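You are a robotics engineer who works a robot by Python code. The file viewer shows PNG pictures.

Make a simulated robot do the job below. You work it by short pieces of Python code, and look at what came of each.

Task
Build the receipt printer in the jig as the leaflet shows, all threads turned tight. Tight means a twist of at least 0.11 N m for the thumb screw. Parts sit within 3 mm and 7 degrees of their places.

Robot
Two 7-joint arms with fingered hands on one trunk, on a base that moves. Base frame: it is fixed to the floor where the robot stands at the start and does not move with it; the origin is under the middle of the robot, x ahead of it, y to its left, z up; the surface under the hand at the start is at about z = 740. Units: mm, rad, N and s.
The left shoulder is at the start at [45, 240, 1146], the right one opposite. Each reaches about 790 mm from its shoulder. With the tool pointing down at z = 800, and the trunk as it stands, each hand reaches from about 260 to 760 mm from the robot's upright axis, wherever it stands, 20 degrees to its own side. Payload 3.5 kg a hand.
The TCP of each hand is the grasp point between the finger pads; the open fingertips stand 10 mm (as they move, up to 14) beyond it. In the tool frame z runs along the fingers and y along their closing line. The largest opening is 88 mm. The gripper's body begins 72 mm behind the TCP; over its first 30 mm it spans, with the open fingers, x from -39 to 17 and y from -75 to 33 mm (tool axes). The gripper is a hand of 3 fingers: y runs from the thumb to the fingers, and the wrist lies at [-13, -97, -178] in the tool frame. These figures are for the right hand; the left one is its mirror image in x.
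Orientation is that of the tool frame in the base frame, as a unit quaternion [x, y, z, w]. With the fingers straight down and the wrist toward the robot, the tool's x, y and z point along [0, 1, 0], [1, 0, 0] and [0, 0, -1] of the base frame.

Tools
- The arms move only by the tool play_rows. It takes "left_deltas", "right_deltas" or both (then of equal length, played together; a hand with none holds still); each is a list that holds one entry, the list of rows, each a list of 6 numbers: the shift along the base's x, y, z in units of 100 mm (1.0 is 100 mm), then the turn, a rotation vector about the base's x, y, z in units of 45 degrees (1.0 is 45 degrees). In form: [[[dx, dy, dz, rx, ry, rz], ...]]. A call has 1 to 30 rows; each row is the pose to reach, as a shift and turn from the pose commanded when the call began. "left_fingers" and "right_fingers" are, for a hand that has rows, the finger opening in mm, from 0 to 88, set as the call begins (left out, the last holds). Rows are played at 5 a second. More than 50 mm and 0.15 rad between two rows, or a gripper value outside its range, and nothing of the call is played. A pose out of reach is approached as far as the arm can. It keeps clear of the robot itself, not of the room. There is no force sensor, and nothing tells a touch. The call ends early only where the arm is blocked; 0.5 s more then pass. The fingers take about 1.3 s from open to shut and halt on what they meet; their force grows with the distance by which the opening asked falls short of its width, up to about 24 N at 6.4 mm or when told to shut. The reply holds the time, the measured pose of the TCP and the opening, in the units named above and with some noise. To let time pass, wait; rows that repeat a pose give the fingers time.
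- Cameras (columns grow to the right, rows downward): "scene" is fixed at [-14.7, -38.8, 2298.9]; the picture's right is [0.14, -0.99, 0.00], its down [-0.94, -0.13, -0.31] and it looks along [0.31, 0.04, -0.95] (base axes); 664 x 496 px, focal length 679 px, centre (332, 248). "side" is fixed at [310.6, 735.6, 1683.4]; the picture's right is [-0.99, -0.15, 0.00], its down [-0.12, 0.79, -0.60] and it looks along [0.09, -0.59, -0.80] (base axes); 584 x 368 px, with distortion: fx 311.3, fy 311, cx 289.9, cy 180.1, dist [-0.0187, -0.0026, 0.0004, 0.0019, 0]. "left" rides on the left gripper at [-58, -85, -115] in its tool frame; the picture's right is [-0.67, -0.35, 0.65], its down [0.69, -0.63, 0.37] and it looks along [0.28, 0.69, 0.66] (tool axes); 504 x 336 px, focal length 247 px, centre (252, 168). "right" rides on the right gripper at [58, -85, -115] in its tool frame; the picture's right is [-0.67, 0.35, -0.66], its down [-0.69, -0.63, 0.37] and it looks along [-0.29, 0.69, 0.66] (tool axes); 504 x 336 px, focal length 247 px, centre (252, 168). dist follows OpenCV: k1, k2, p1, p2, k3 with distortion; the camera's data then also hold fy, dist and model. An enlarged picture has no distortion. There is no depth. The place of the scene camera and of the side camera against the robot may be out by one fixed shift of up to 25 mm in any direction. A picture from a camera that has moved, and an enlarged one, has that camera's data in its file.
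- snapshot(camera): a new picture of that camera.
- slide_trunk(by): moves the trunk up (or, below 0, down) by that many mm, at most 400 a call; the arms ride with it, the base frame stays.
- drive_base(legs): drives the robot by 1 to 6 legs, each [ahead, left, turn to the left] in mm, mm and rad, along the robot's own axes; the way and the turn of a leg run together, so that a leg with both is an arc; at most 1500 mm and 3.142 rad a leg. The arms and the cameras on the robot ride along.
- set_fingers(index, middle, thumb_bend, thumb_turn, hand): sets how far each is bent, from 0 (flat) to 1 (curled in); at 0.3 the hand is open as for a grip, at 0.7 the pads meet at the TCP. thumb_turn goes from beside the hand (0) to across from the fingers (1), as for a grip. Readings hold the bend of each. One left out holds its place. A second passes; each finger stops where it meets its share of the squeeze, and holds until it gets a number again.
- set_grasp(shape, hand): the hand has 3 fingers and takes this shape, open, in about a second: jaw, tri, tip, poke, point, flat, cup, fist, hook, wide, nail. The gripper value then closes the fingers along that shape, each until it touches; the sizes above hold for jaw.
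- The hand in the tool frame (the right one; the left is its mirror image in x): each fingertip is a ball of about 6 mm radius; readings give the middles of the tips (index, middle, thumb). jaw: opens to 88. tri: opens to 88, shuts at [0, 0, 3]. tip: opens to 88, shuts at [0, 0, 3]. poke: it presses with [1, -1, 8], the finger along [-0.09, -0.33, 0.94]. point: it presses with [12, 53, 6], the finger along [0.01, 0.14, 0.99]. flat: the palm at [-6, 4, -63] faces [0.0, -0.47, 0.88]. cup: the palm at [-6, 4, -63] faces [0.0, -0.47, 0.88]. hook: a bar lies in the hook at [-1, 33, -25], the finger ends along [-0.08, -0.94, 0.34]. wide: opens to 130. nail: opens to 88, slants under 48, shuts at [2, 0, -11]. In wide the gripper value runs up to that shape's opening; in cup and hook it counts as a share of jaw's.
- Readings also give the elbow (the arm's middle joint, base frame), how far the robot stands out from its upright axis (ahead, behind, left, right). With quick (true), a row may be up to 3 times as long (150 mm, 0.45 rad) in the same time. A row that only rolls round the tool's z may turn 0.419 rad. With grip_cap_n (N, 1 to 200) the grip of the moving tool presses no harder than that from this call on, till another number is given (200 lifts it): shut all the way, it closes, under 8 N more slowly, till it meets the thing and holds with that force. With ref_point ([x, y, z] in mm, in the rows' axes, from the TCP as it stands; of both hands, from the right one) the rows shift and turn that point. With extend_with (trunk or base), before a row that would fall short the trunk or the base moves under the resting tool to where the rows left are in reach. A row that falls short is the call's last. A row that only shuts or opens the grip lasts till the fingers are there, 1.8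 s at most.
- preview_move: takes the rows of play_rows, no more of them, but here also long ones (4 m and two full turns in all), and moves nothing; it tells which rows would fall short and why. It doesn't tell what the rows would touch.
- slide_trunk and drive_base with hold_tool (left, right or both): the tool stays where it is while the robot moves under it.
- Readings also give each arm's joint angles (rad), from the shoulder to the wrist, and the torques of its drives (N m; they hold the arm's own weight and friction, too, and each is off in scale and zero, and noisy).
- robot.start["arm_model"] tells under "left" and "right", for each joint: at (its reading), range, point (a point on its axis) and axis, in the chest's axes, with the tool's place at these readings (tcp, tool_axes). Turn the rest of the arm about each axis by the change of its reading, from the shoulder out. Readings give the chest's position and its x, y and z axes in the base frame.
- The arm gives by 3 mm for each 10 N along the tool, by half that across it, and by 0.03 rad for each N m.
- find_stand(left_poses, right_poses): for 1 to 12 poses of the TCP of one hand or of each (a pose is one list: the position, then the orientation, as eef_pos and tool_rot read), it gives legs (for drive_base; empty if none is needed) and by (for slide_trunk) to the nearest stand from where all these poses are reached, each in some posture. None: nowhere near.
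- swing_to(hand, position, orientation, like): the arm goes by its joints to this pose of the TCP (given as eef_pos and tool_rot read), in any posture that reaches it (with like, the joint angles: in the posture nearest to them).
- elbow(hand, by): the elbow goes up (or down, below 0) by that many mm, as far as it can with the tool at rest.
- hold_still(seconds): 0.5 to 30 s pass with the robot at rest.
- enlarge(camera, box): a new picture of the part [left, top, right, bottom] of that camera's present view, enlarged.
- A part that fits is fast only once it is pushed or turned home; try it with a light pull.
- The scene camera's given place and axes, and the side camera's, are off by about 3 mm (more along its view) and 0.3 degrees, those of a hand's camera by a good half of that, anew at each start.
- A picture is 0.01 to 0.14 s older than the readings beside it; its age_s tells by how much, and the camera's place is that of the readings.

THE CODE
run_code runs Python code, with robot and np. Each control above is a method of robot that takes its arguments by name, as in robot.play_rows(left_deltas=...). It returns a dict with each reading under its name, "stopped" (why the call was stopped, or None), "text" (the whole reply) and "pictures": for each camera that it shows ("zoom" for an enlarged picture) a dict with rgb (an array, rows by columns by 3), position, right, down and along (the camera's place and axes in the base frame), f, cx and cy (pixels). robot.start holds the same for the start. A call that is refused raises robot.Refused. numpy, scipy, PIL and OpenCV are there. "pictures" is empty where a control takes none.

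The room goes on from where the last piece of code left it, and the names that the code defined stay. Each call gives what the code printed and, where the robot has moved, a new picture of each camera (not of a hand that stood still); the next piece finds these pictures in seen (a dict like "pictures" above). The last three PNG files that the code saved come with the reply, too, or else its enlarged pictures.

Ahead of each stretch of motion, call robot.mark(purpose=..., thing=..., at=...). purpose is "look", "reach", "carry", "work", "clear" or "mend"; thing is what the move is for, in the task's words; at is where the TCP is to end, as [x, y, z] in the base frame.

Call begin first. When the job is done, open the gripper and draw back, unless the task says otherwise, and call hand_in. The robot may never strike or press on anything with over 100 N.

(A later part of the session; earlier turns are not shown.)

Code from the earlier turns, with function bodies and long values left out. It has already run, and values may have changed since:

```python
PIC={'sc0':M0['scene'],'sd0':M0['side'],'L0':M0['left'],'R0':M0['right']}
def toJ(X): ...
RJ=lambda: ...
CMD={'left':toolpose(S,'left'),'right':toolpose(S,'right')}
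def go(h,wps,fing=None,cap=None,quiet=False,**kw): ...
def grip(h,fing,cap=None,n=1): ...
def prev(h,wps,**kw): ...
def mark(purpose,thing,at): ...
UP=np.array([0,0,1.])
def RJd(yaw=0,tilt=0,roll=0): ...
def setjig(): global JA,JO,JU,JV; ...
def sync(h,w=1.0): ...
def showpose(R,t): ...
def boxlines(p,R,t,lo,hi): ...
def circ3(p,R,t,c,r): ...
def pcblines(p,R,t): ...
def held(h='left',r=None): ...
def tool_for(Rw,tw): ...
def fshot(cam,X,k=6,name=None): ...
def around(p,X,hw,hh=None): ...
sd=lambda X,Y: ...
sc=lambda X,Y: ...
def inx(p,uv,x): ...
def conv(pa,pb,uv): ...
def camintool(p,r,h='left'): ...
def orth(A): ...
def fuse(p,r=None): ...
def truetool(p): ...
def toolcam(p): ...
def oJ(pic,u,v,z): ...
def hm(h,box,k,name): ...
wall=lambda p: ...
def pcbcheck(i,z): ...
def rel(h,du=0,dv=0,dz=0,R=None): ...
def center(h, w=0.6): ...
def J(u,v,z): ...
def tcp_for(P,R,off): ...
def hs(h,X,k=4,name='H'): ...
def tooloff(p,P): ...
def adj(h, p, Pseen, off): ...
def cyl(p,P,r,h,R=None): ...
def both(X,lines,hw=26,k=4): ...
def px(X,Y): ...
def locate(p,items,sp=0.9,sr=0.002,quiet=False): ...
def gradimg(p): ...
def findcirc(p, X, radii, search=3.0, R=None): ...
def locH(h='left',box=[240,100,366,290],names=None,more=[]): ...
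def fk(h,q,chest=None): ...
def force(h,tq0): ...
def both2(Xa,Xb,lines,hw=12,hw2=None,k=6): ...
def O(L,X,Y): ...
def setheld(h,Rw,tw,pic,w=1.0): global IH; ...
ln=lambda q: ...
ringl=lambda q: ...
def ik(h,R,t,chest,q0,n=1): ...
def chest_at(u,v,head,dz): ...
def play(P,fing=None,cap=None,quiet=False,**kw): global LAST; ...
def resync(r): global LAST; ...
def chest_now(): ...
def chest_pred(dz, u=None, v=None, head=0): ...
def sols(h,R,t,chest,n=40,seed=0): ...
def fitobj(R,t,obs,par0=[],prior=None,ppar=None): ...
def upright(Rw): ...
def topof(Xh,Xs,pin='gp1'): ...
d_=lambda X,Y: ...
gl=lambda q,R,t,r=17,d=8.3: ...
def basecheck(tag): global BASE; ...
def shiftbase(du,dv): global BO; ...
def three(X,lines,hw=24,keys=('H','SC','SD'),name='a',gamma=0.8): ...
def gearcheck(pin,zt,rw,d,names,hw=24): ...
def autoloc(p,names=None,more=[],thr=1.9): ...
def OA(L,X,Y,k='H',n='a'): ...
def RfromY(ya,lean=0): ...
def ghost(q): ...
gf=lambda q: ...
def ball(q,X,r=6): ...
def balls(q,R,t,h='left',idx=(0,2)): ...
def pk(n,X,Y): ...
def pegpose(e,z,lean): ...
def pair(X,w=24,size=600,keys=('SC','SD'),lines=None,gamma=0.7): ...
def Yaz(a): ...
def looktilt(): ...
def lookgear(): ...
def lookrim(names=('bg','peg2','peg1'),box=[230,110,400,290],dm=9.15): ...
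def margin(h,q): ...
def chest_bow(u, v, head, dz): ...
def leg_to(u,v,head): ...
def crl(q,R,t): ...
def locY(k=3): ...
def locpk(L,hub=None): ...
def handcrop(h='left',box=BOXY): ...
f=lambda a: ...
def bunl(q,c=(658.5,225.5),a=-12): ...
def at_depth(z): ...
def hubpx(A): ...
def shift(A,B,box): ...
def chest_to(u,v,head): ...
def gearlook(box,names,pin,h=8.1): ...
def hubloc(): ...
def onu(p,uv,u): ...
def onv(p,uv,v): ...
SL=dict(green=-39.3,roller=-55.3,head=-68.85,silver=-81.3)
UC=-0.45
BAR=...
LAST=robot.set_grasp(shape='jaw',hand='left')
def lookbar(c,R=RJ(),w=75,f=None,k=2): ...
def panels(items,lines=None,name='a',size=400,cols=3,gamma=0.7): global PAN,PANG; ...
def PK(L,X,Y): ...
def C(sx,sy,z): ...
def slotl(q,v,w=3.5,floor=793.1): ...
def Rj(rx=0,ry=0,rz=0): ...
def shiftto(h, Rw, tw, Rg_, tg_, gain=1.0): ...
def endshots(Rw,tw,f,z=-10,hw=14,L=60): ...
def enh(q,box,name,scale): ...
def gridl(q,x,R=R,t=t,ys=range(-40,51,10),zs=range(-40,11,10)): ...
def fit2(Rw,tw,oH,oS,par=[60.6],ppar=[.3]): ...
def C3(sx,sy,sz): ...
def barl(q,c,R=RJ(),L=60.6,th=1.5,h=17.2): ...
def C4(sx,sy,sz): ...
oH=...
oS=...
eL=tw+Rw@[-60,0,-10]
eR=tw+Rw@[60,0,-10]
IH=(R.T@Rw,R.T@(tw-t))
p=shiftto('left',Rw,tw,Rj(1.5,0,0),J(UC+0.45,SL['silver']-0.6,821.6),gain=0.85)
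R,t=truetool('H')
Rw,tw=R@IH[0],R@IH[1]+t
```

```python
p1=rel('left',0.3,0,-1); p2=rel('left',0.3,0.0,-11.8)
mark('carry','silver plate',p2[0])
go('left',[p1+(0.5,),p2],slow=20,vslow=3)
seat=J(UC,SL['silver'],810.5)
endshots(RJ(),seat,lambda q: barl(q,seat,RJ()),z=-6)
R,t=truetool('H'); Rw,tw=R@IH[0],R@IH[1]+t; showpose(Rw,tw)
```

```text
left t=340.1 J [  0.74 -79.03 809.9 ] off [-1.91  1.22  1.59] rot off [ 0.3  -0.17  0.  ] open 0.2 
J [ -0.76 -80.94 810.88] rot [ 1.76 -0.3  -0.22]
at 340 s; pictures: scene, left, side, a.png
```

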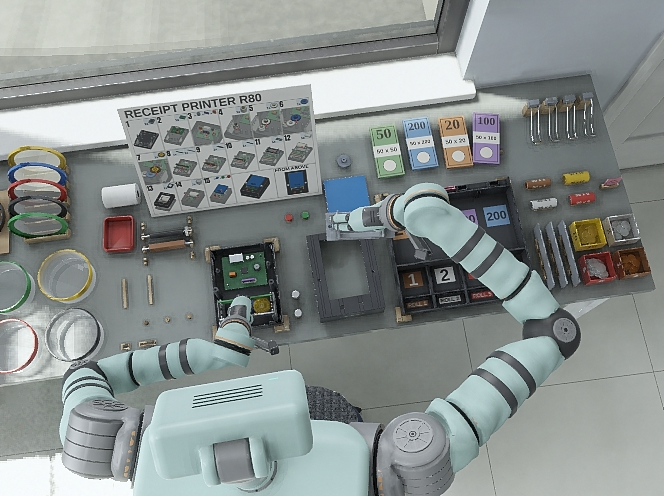

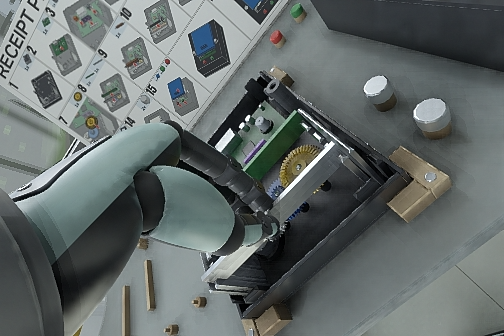

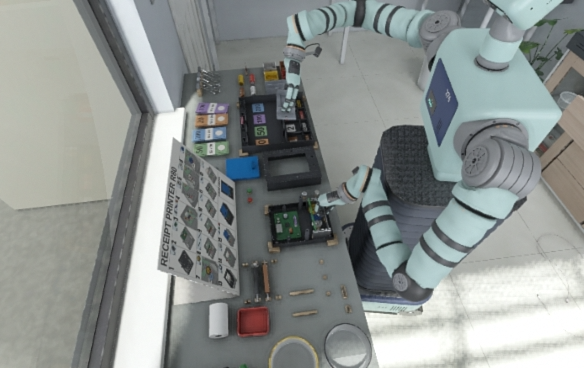

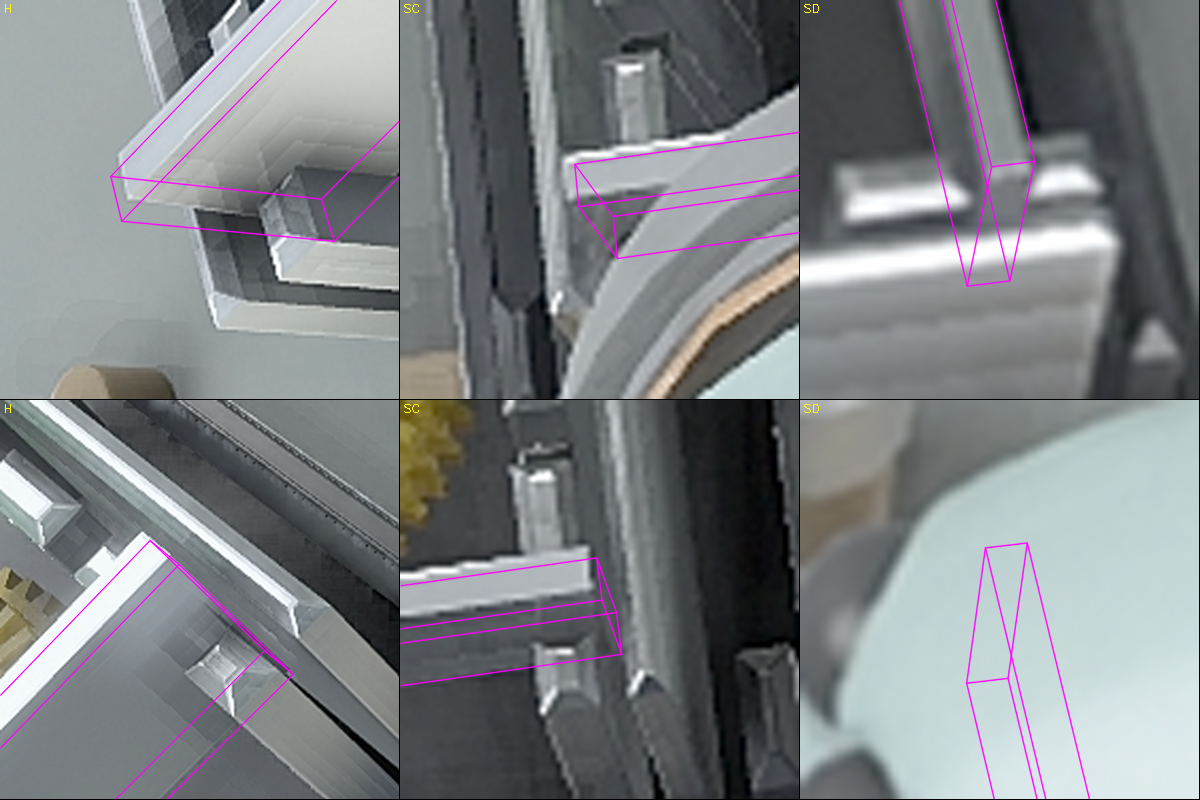

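```python
c=toJ(CMD['left'][1])
mark('clear','silver plate',J(c[0],c[1],835))
grip('left',17,n=1)
Rg=RJd(0,-2.5)
tg=J(-172.6,129.6,778)
wps=[(J(c[0],c[1],848),CMD['left'][0],14),(J(-110,50,850),RJd(0,-2),30),(J(-172.6,129.6,815),Rg,25),(tg,Rg)]
r=prev('left',wps,slow0=8,slow=10,vslow=8)
def headl(q,c,R=RJ()): return boxlines(q,R,c,(-42,-6,-20),(42,6,0))+boxlines(q,R,c,(-60.6,-1.5,-18.4),(60.6,1.5,-9.4))
if 'every row' in r['text']:
    mark('reach','print head',tg)
    go('left',wps,slow0=8,slow=10,vslow=8)
    print(LAST['left_fingertips'])
    lookbar(BAR['head'],w=66,f=lambda q: headl(q,BAR['head'])); print(toJ(truetool('H')[1]))
    fshot('scene',seat,6,name='a1'); fshot('side',seat,6,name='a2')
    panels([(k,seat+JU*e-UP*5,12) for e in(-59,59) for k in('a1','a2')],lines=lambda q: barl(q,seat),name='b',size=300,cols=4)
```

```text
left t=341.5 J [  1.68 -78.69 809.7 ] off [-0.97  1.56  1.39] rot off [ 0.14 -0.14  0.  ] open 15.6 
13 rows: every row is in reach
left fingertips at the last pose, as now bent (base frame): [[461.0, 422.0, 775.0], [458.0, 436.0, 775.0], [432.0, 418.0, 774.0]]
left t=344.4 J [-174.5   128.71  777.8 ] off [-1.9  -0.89 -0.2 ] rot off [ 0.04  0.04 -0.18] open 15.7 
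[[-4.9, 13.6, 2.7], [7.9, 14.6, 2.9], [-0.2, -14.7, 2.5]]
[-175.2   129.27  778.19]
at 344 s; pictures: scene, left, side, a.png, bc.png, b.png
```

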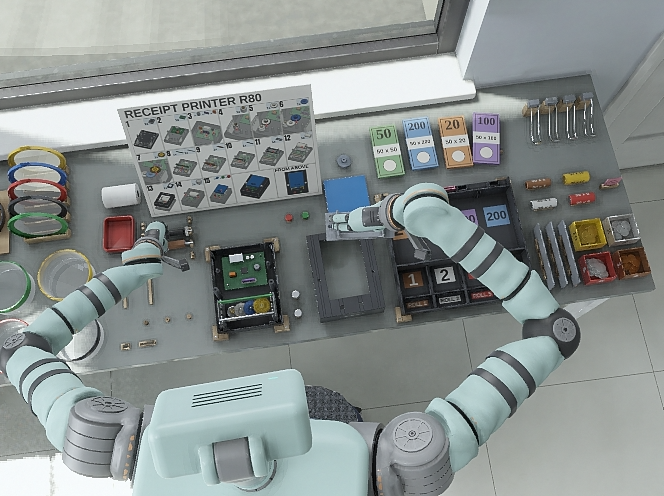

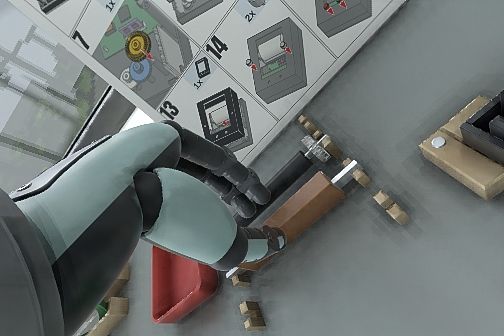

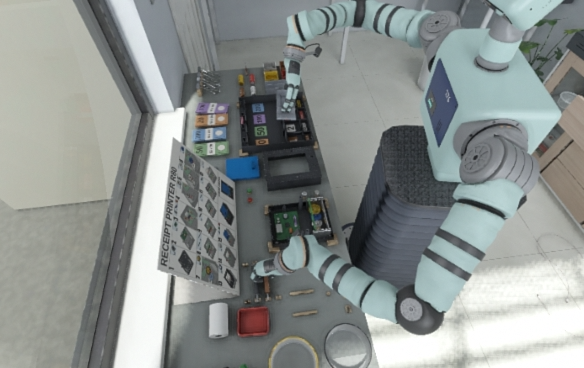

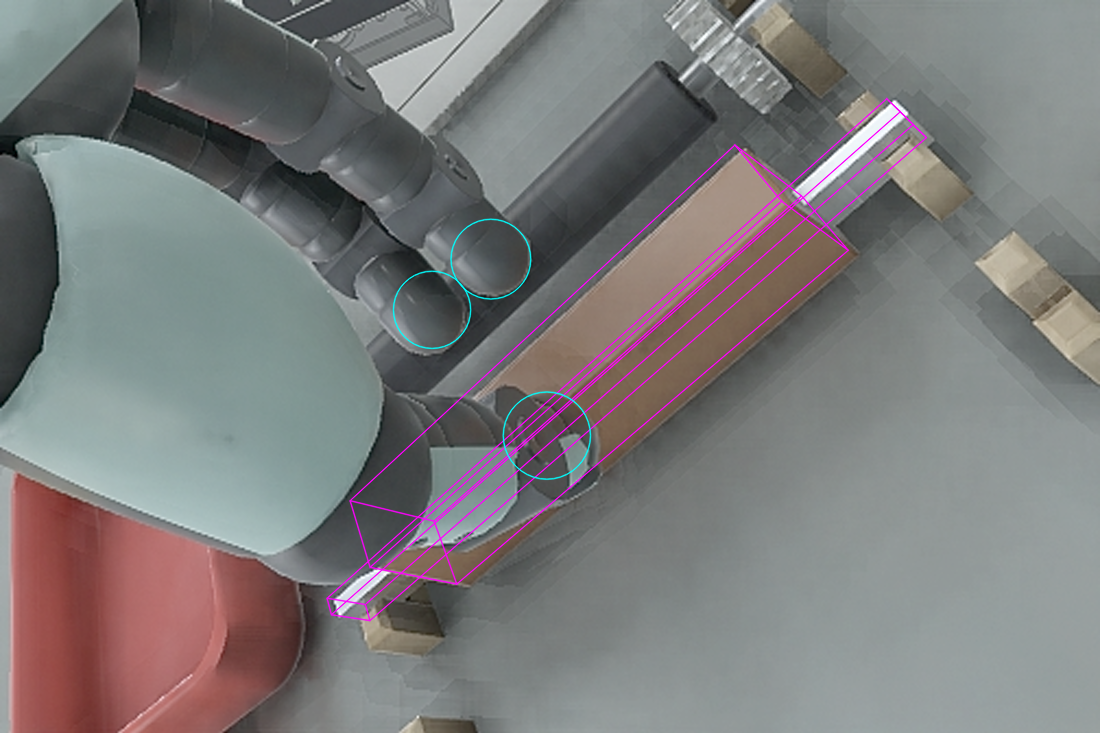

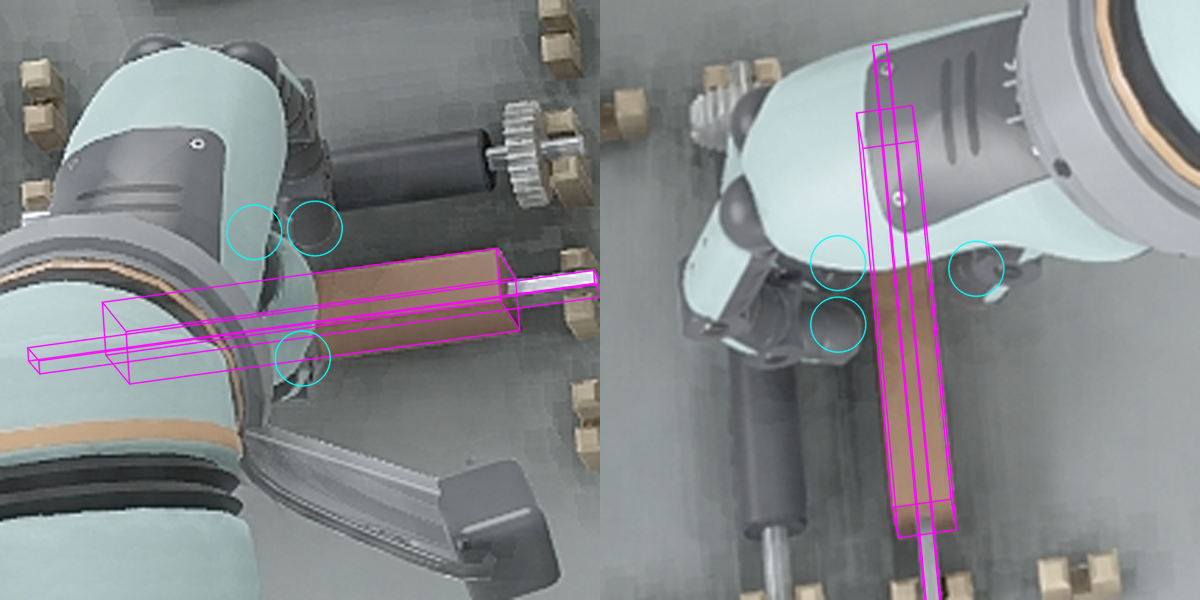

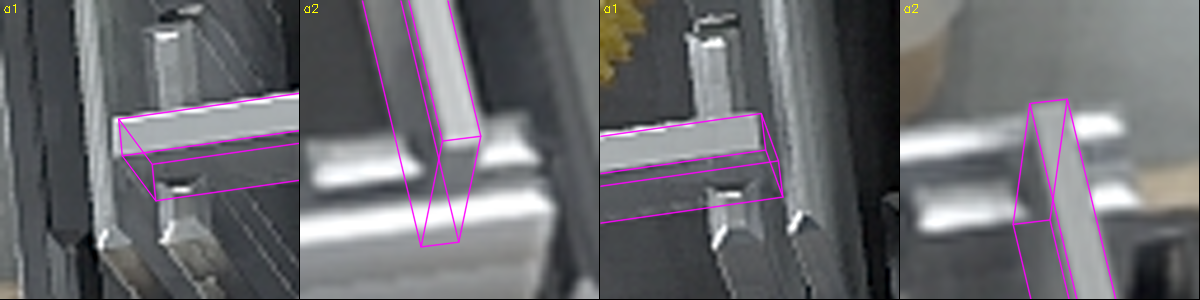

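```python
p2=rel('left',0,0.5,-13.0)
mark('reach','print head',p2[0])
go('left',[p2],slow=20,vslow=5)
hs('left',BAR['head'],2,'H'); c=toJ(truetool('H')[1]); print(c)
if abs(c[1]-130.2)<1.8 and 763.8<c[2]<765.9:
    grip('left',0,cap=6,n=2); print(LAST['left_fingertips'])
lookbar(BAR['head'],w=66,f=lambda q: headl(q,BAR['head'])); print(toJ(truetool('H')[1]))
```

```text
left t=345.3 J [-174.43  129.63  764.7 ] off [-1.83 -0.47 -0.3 ] rot off [ 0.05  0.04 -0.25] open 15.7 
[-174.42  130.41  765.13]
left t=346.4 J [-174.36  129.5   764.8 ] off [-1.76 -0.6  -0.2 ] rot off [ 0.07  0.2  -0.18] open 6.6 
[[-5.6, 10.2, 4.2], [9.2, 11.2, 4.9], [-0.4, -10.3, 3.3]]
[-174.34  130.3   765.24]
at 346 s; pictures: scene, left, side, a.png, bc.png
```

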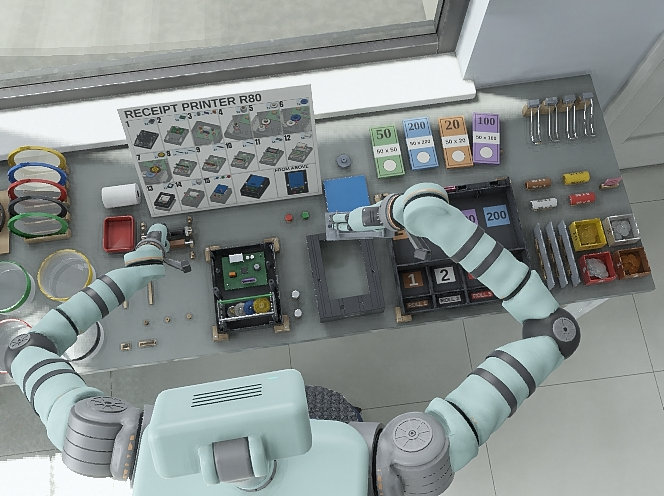

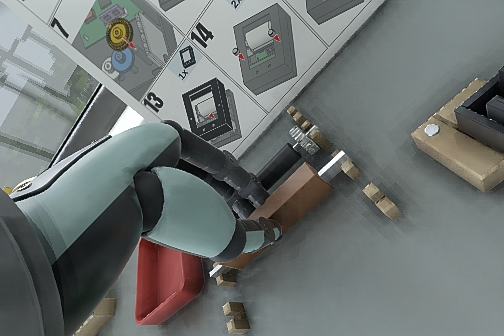

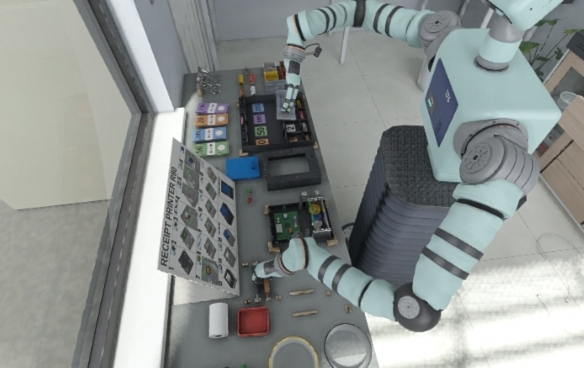

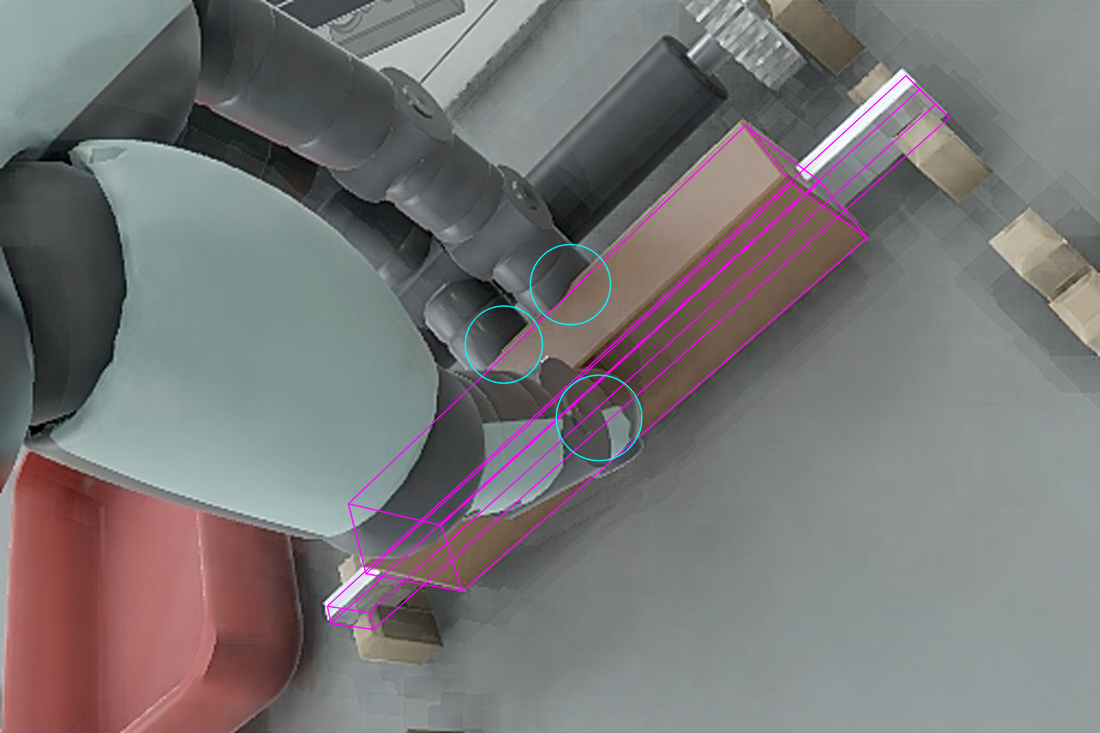

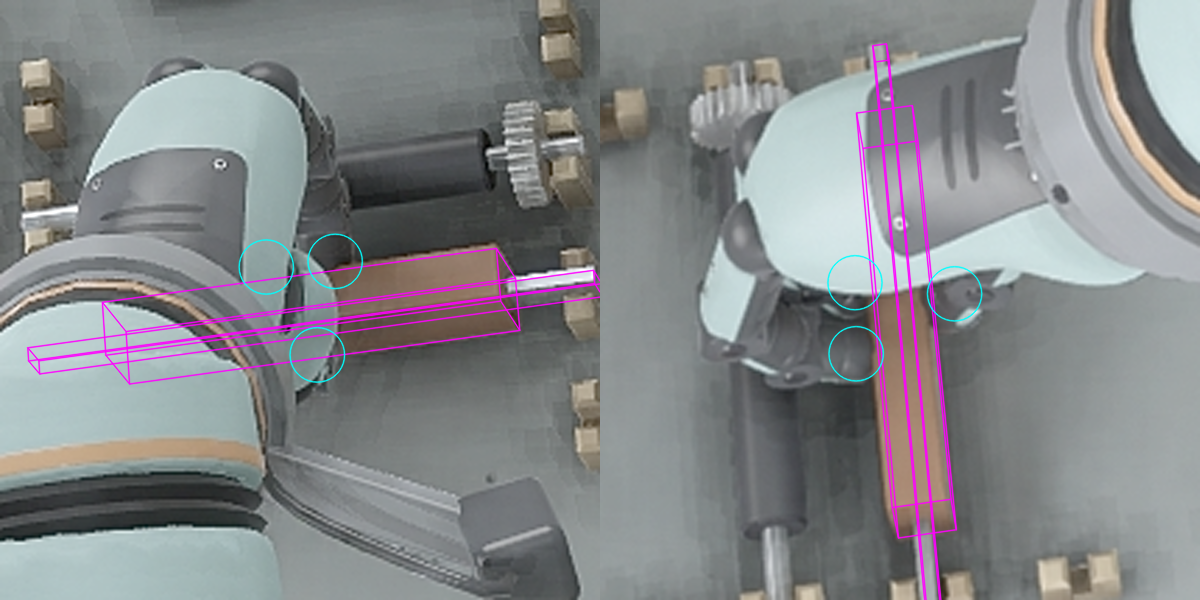

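```python
R,t=truetool('H')
IH=(R.T@Rj(0),R.T@(BAR['head']+UP*0.3-t)); print(IH[1])
c=toJ(CMD['left'][1])
Rh=RJd(0,-2)
tg=J(UC+3.2,SL['head']+0.3,835)
wps=[(J(c[0],c[1],795),Rg,10),(J(c[0]+25,c[1]-40,856),Rh,30),(J(UC+3.2,SL['head']+0.3,858),Rh,18),(tg,Rh)]
r=prev('left',wps,slow0=12,slow=10,vslow=8)
if 'every row' in r['text']:
    mark('carry','print head',tg)
    go('left',wps,slow0=12,slow=10,vslow=8)
    print(LAST['left_fingertips'],LAST['left_joint angles'])
    hs('left',tg,2,'H'); R,t=truetool('H'); Rw,tw=R@IH[0],R@IH[1]+t; showpose(Rw,tw)
    endshots(Rw,tw,None,hw=20,L=50)
```

```text
[ 1.26 -0.08 -0.46]
13 rows: every row is in reach
left fingertips at the last pose, as now bent (base frame): [[318.0, 196.0, 831.0], [314.0, 210.0, 831.0], [297.0, 195.0, 831.0]]
left t=349.4 J [  0.08 -68.3  835.6 ] off [-2.67  0.25  0.6 ] rot off [ 0.31  0.16 -0.18] open 6.7 
[[-5.6, 10.2, 4.2], [9.5, 9.9, 2.8], [-0.4, -10.3, 3.3]] [0.382, 0.538, -1.047, 2.162, 0.576, -2.11, 2.114]
J [ -0.72 -68.4  836.41] rot [-0.21  0.02 -0.06]
at 349 s; pictures: scene, left, side, a.png
```

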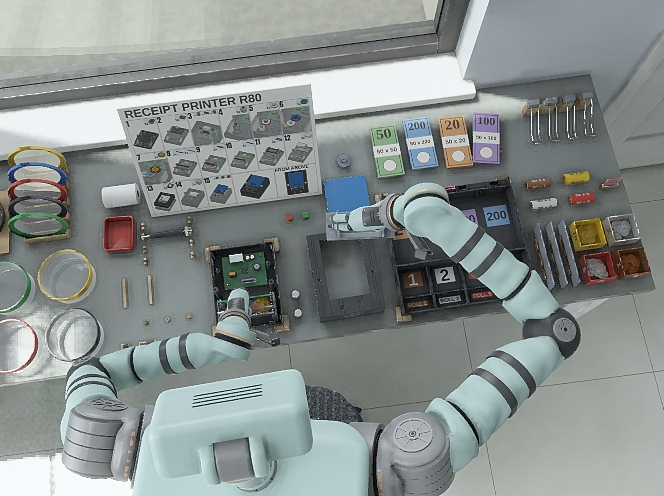

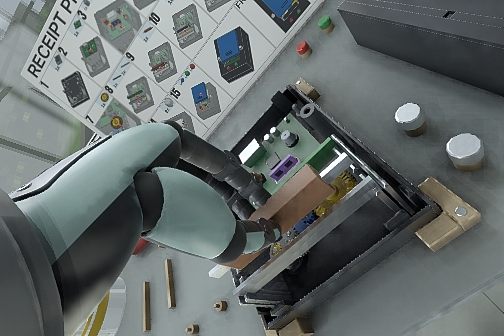

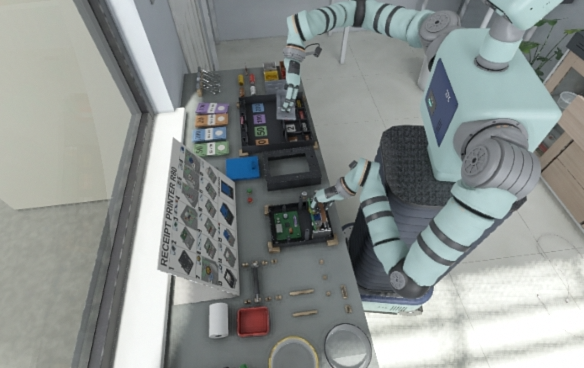

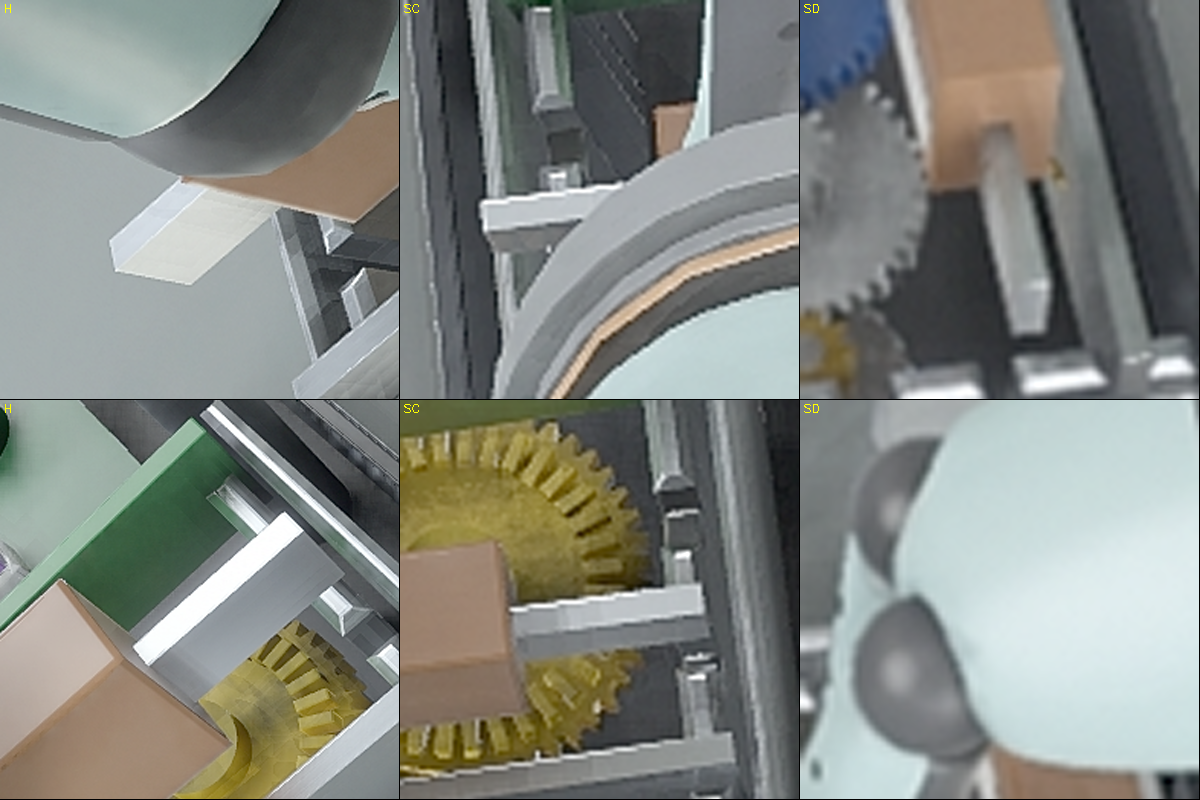

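```python
def T4(sx,sy,sz): return lambda p:(sx*60.6,sy*1.5,-p[sz])
def B4(sx,sy,sz): return lambda p:(sx*p[2],sy*p[3],-sz*p[4])
oH=[PK(T4(-1,1,0),109,240),PK(T4(-1,-1,0),114,269),PK(T4(-1,-1,1),191,285),PK(B4(-1,-1,1),356,221),PK(T4(1,1,0),286,512),PK(T4(1,-1,0),304,530),PK(T4(1,-1,1),344,577),PK(B4(1,1,0),62,579),PK(B4(1,-1,0),122,657),PK(B4(1,-1,1),232,746)]
oS=[PK(T4(-1,1,0),481,201),PK(T4(-1,-1,0),484,231),PK(T4(1,1,0),700,584),PK(T4(1,-1,0),703,612),PK(T4(1,-1,1),712,637),PK(B4(1,1,0),501,540),PK(B4(1,-1,0),512,657),
PK(T4(-1,1,0),1016,283),PK(T4(-1,-1,0),1049,280),PK(T4(-1,1,1),1011,335),PK(T4(-1,-1,1),1045,332),PK(B4(-1,-1,0),1062,66),PK(B4(-1,1,0),935,78)]
Rw,tw=fit2(Rw,tw,oH,oS,[9.4,18.4,42,6,20],[.6,.6,.3,.2,.5]); print(RJ().T@PIC['H']['perr'][:3])
R,t=truetool('H')
for b in LAST['left_fingertips']: print(Rw.T@(R@b+t-tw))
```

```text
res/sigma [ 0.2 -0.6  0.4 -0.1 -0.5  0.5 -0.3  0.2 -1.   0.5 -0.4  0.4  1.6 -0.9 -0.5  0.3  0.8 -0.2 -0.5 -0.2] par [ 8.96 18.28 41.79  5.97 20.93]
J [ -0.07 -67.52 835.7 ] rot [-2.78  1.71 -0.05]
res/sigma [ 0.3 -0.5  0.1 -0.7  0.4 -0.4  0.6  0.1 -0.8  0.6 -0.5 -0.8  0.4  0.4  0.9  0.8 -0.3  0.3  0.9 -0.1 -0.7 -0.5 -0.7 -0.9  1.3  1. ] par [ 8.98 18.69 41.91  6.09 20.  ]
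J [ -0.89 -68.97 836.94] rot [-1.91  1.71 -0.29]
res/sigma [ 0.2 -0.6  0.4 -0.1 -0.5  0.5 -0.3  0.2 -1.   0.6 -0.4  0.4  1.6 -0.9 -0.5  0.3  0.8 -0.2 -0.5 -0.2] par [ 8.96 18.28 41.79  5.97 20.93]
J [ -0.89 -68.96 836.93] rot [-2.8   1.72 -0.04]
res/sigma [ 0.3 -0.5  0.1 -0.7  0.4 -0.4  0.6  0.1 -0.8  0.6 -0.5 -0.8  0.4  0.3  0.9  0.8 -0.3  0.3  0.9 -0.1 -0.7 -0.5 -0.7 -0.9  1.3  1. ] par [ 8.99 18.69 41.91  6.09 20.  ]
J [ -0.89 -68.97 836.95] rot [-1.91  1.71 -0.29]
res/sigma [ 0.3 -1.7  0.5 -1.2  0.2 -0.9 -0.5 -0.3 -1.3  0.7 -0.7  0.7  1.6 -0.5 -0.7 -0.1  1.1  0.5 -0.1 -0.2  0.2  0.3  0.   0.1  0.2 -0.4  0.4  0.1 -0.9  0.5 -0.9 -0.7 -0.1
 -0.2  1.7  1.   0.5  0.5  2.1 -0.6  0.5 -1.1 -0.7 -0.8  1.9  1.3] par [ 8.96 18.38 41.87  6.02 20.98]
J [ -0.96 -68.99 837.01] rot [-2.5   1.57 -0.22]
[-0.83 -1.45  1.26]
[ 6.36  9.74 -3.02]
[-8.77  9.32 -2.02]
[  1.17 -10.77  -3.96]
at 349 s; pictures: none, as the robot has not moved
```

```python
def headl(q,c,R=RJ()): return boxlines(q,R,c,(-41.9,-6,-21),(41.9,6,0))+boxlines(q,R,c,(-60.6,-1.5,-18.4),(60.6,1.5,-9.0))
def tabl(q,c,R=RJ()): return boxlines(q,R,c,(-60.6,-1.5,-18.4),(-42,1.5,-9.0))+boxlines(q,R,c,(42,-1.5,-18.4),(60.6,1.5,-9.0))
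Rw,tw=Rj(-2.3,1.65,-0.25),J(-0.93,-68.98,837)
PIC['H'].pop('perr',None); R,t=truetool('H'); IH=(R.T@Rw,R.T@(tw-t)); print(IH[1])
p=shiftto('left',Rw,tw,RJ(),J(UC,SL['head'],823.8),gain=0.3)
mark('carry','print head',p[0])
go('left',[p],slow=10,vslow=4)
hs('left',tw,2,'H'); R,t=truetool('H'); Rw,tw=R@IH[0],R@IH[1]+t; showpose(Rw,tw)
endshots(Rw,tw,lambda q: tabl(q,tw,Rw)+slotl(q,SL['head']),z=-15,L=57)
```

```text
[ 1.47 -0.64 -1.08]
left t=350.7 J [  2.77 -67.33 822.2 ] off [-0.17  1.09  0.27] rot off [ 0.35 -0.18 -0.03] open 6.7 
J [  0.13 -68.   823.16] rot [ 0.07 -0.32  0.16]
at 351 s; pictures: scene, left, side, a.png
```

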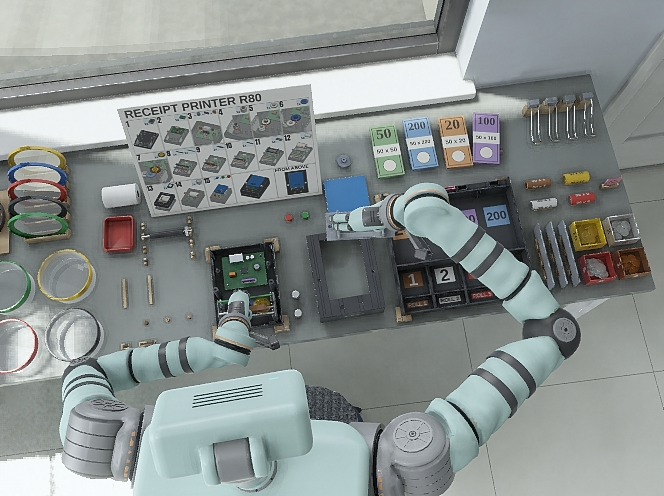

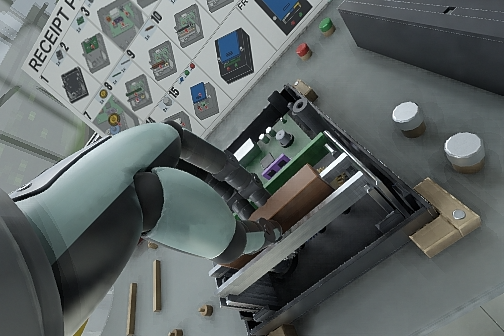

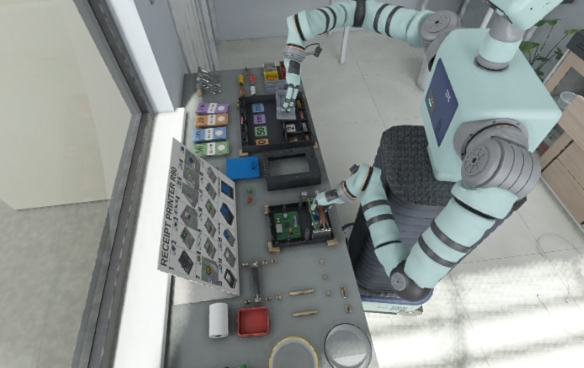

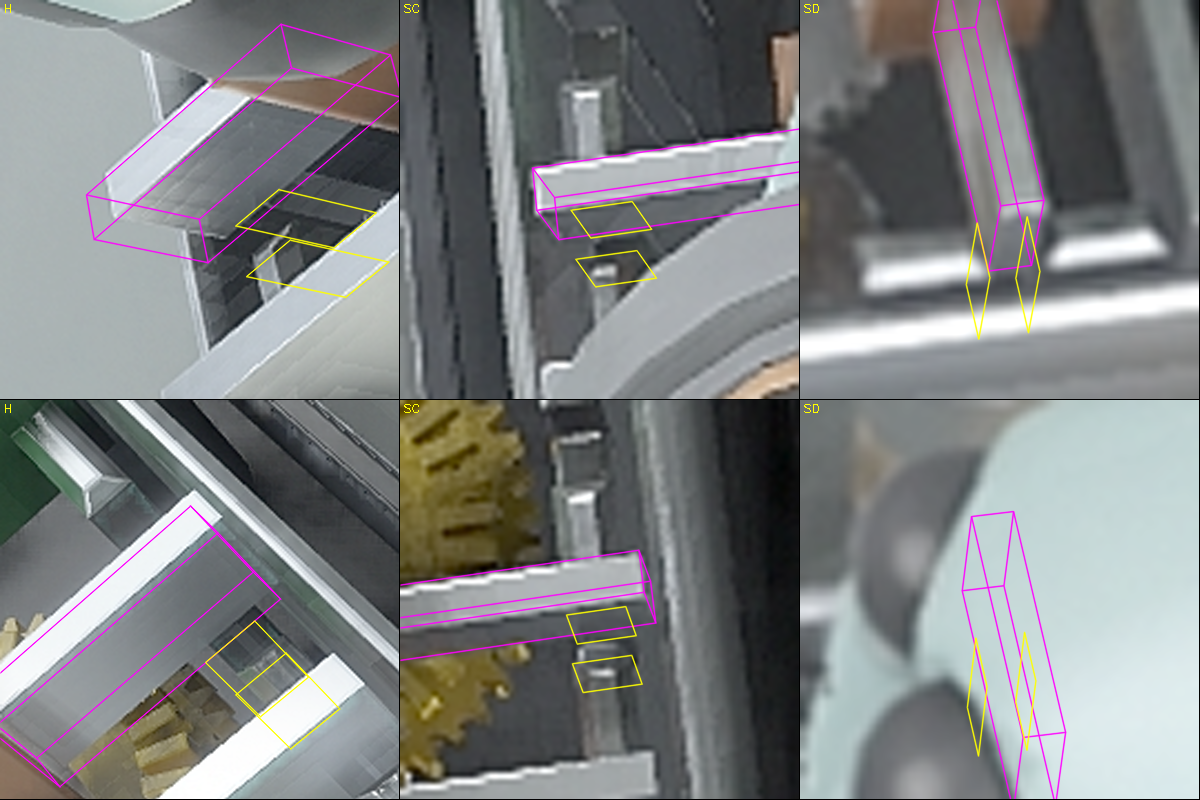

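```python
p=rel('left',-0.4,-0.5,-3.6)
mark('carry','print head',p[0])
go('left',[p],slow=10,vslow=2)
hs('left',tw,2,'H'); R,t=truetool('H'); Rw,tw=R@IH[0],R@IH[1]+t; showpose(Rw,tw); print(LAST['left_fingertips'])
endshots(Rw,tw,lambda q: tabl(q,tw,Rw)+slotl(q,SL['head']),z=-15,L=57)
```

```text
left t=351.4 J [  1.21 -69.78 820.4 ] off [-1.34 -0.86  2.07] rot off [ 0.42 -0.27 -0.03] open 7.5 
J [  0.06 -70.46 821.01] rot [ 0.11 -0.42  0.16]
[[-5.6, 10.2, 4.2], [9.5, 11.5, 2.8], [0.1, -9.3, 2.3]]
at 352 s; pictures: scene, side, a.png
```

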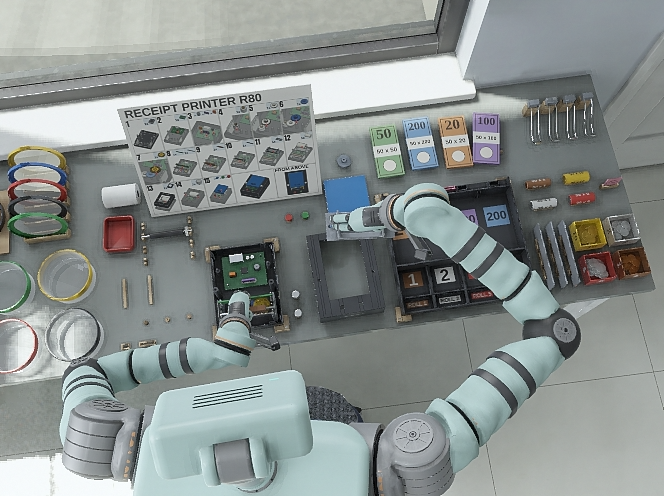

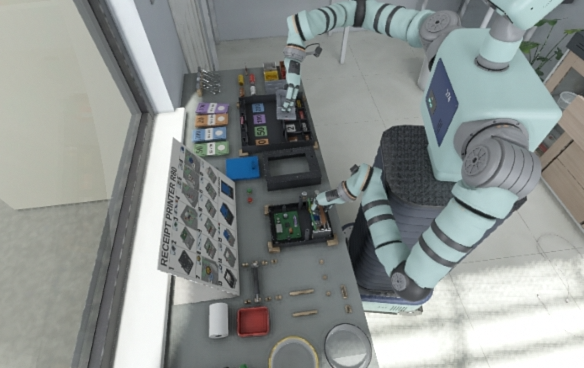

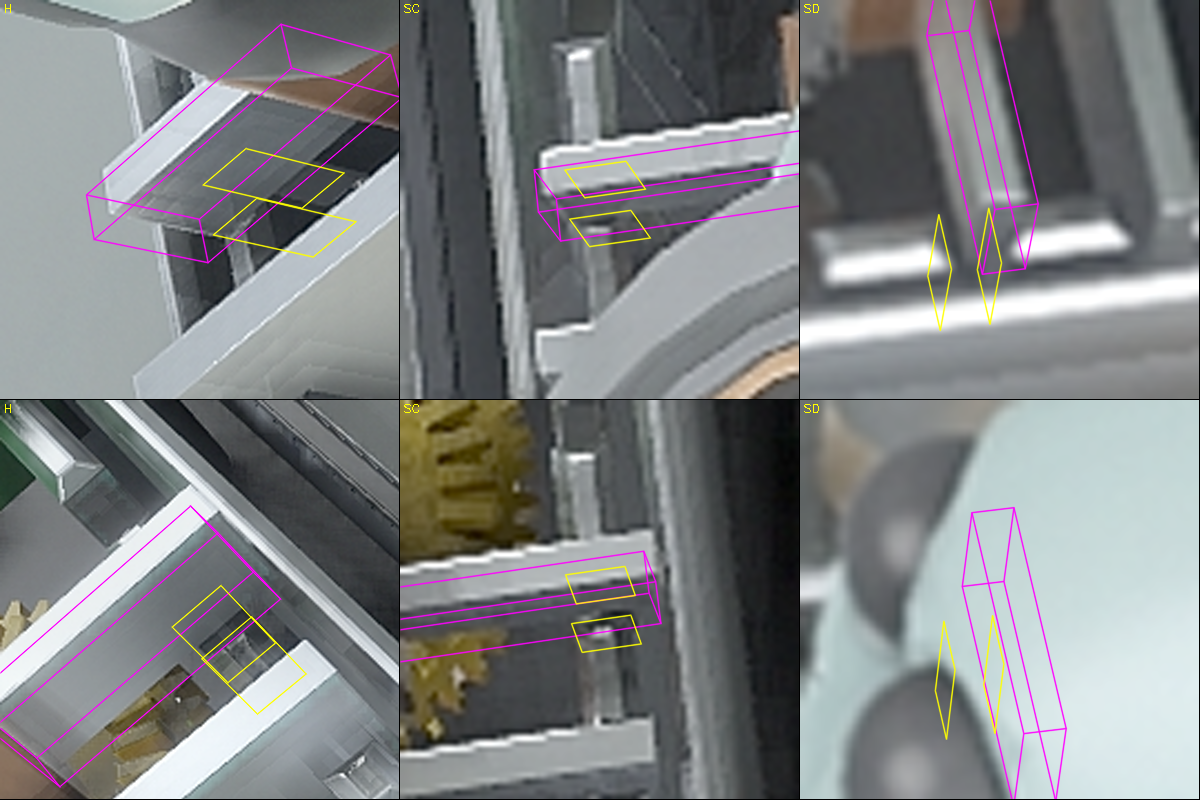

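```python
p=rel('left',-0.9,0.5,-0.4)
mark('carry','print head',p[0])
go('left',[p],slow=10,vslow=2)
fshot('scene',tw,6,name='SC'); fshot('side',tw,6,name='SD')
g=J(UC,SL['head'],821)
panels([(k,g+JU*e-UP*12,12) for e in(-57,57) for k in('SC','SD')],lines=lambda q: tabl(q,g),name='b',size=300,cols=4)
```

```text
left t=352.0 J [  2.31 -68.54 820.1 ] off [ 0.66 -0.13  2.17] rot off [ 0.42 -0.27 -0.03] open 7.4
at 352 s; pictures: scene, right, side, b.png
```

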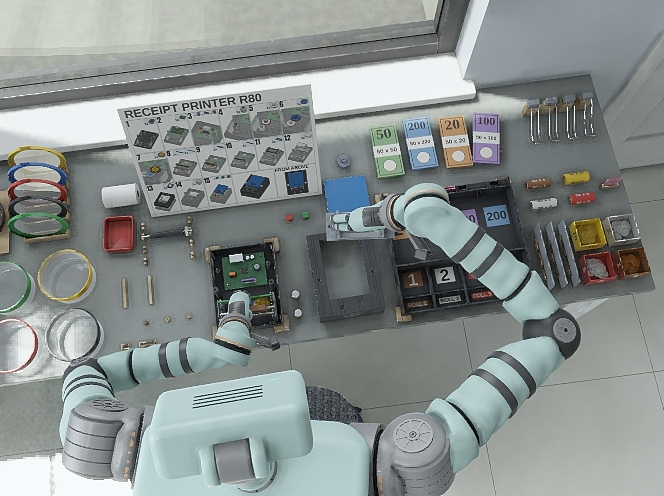

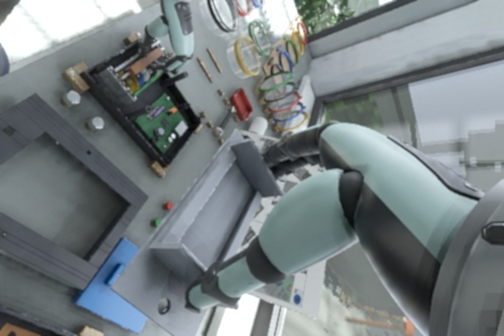

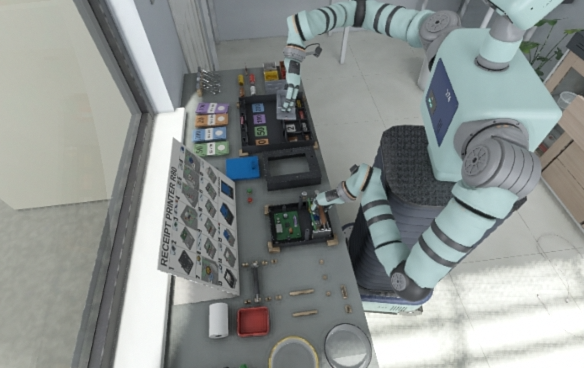

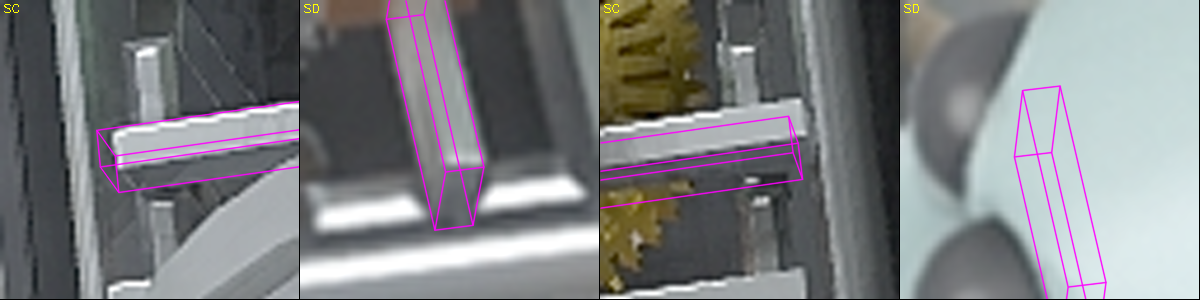

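```python
p=rel('left',-1.5,-0.4,0.3)
mark('carry','print head',p[0])
play({'left':[p,p]})
fshot('scene',tw,6,name='SC'); fshot('side',tw,6,name='SD')
panels([(k,g+JU*e-UP*12,12) for e in(-57,57) for k in('SC','SD')],lines=lambda q: tabl(q,g),name='b',size=300,cols=4)
```

```text
left t=352.6 J [  0.18 -68.33 820.5 ] off [0.03 0.49 2.27] rot off [ 0.33 -0.34 -0.04] open 7.4
at 353 s; pictures: scene, side, b.png
```

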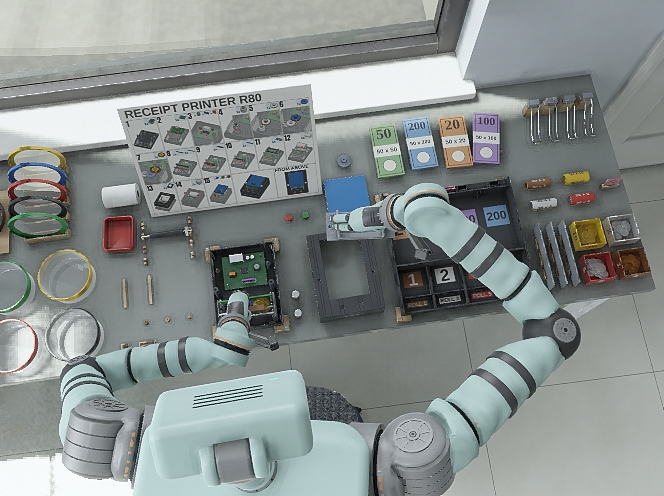

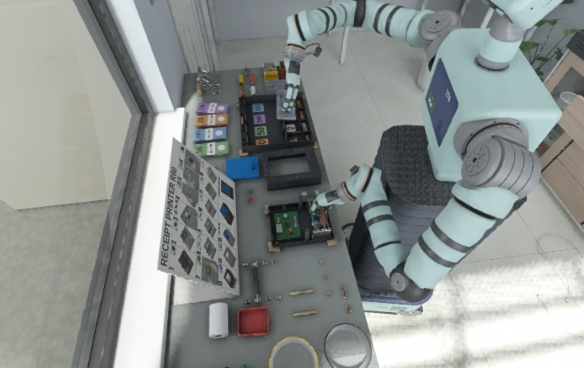

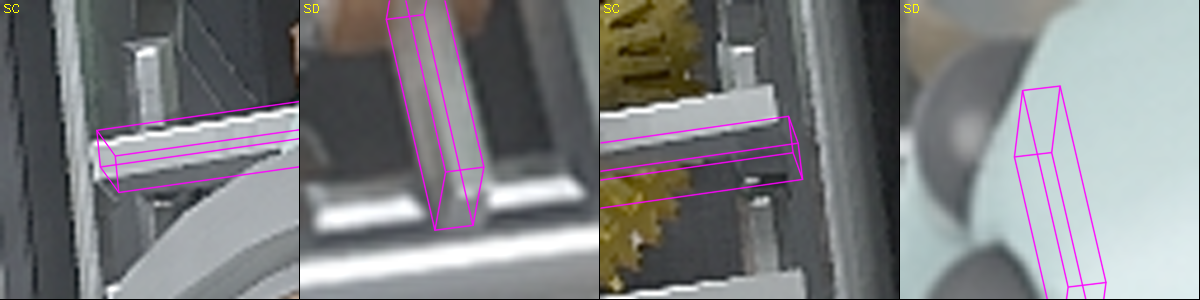

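```python
print(LAST['left_fingertips'])
endshots(RJ(),g,None,hw=20,L=50)
```

```text
[[-5.1, 10.1, 2.3], [9.5, 11.5, 2.8], [0.2, -9.5, 3.1]]
at 355 s; pictures: a.png
```

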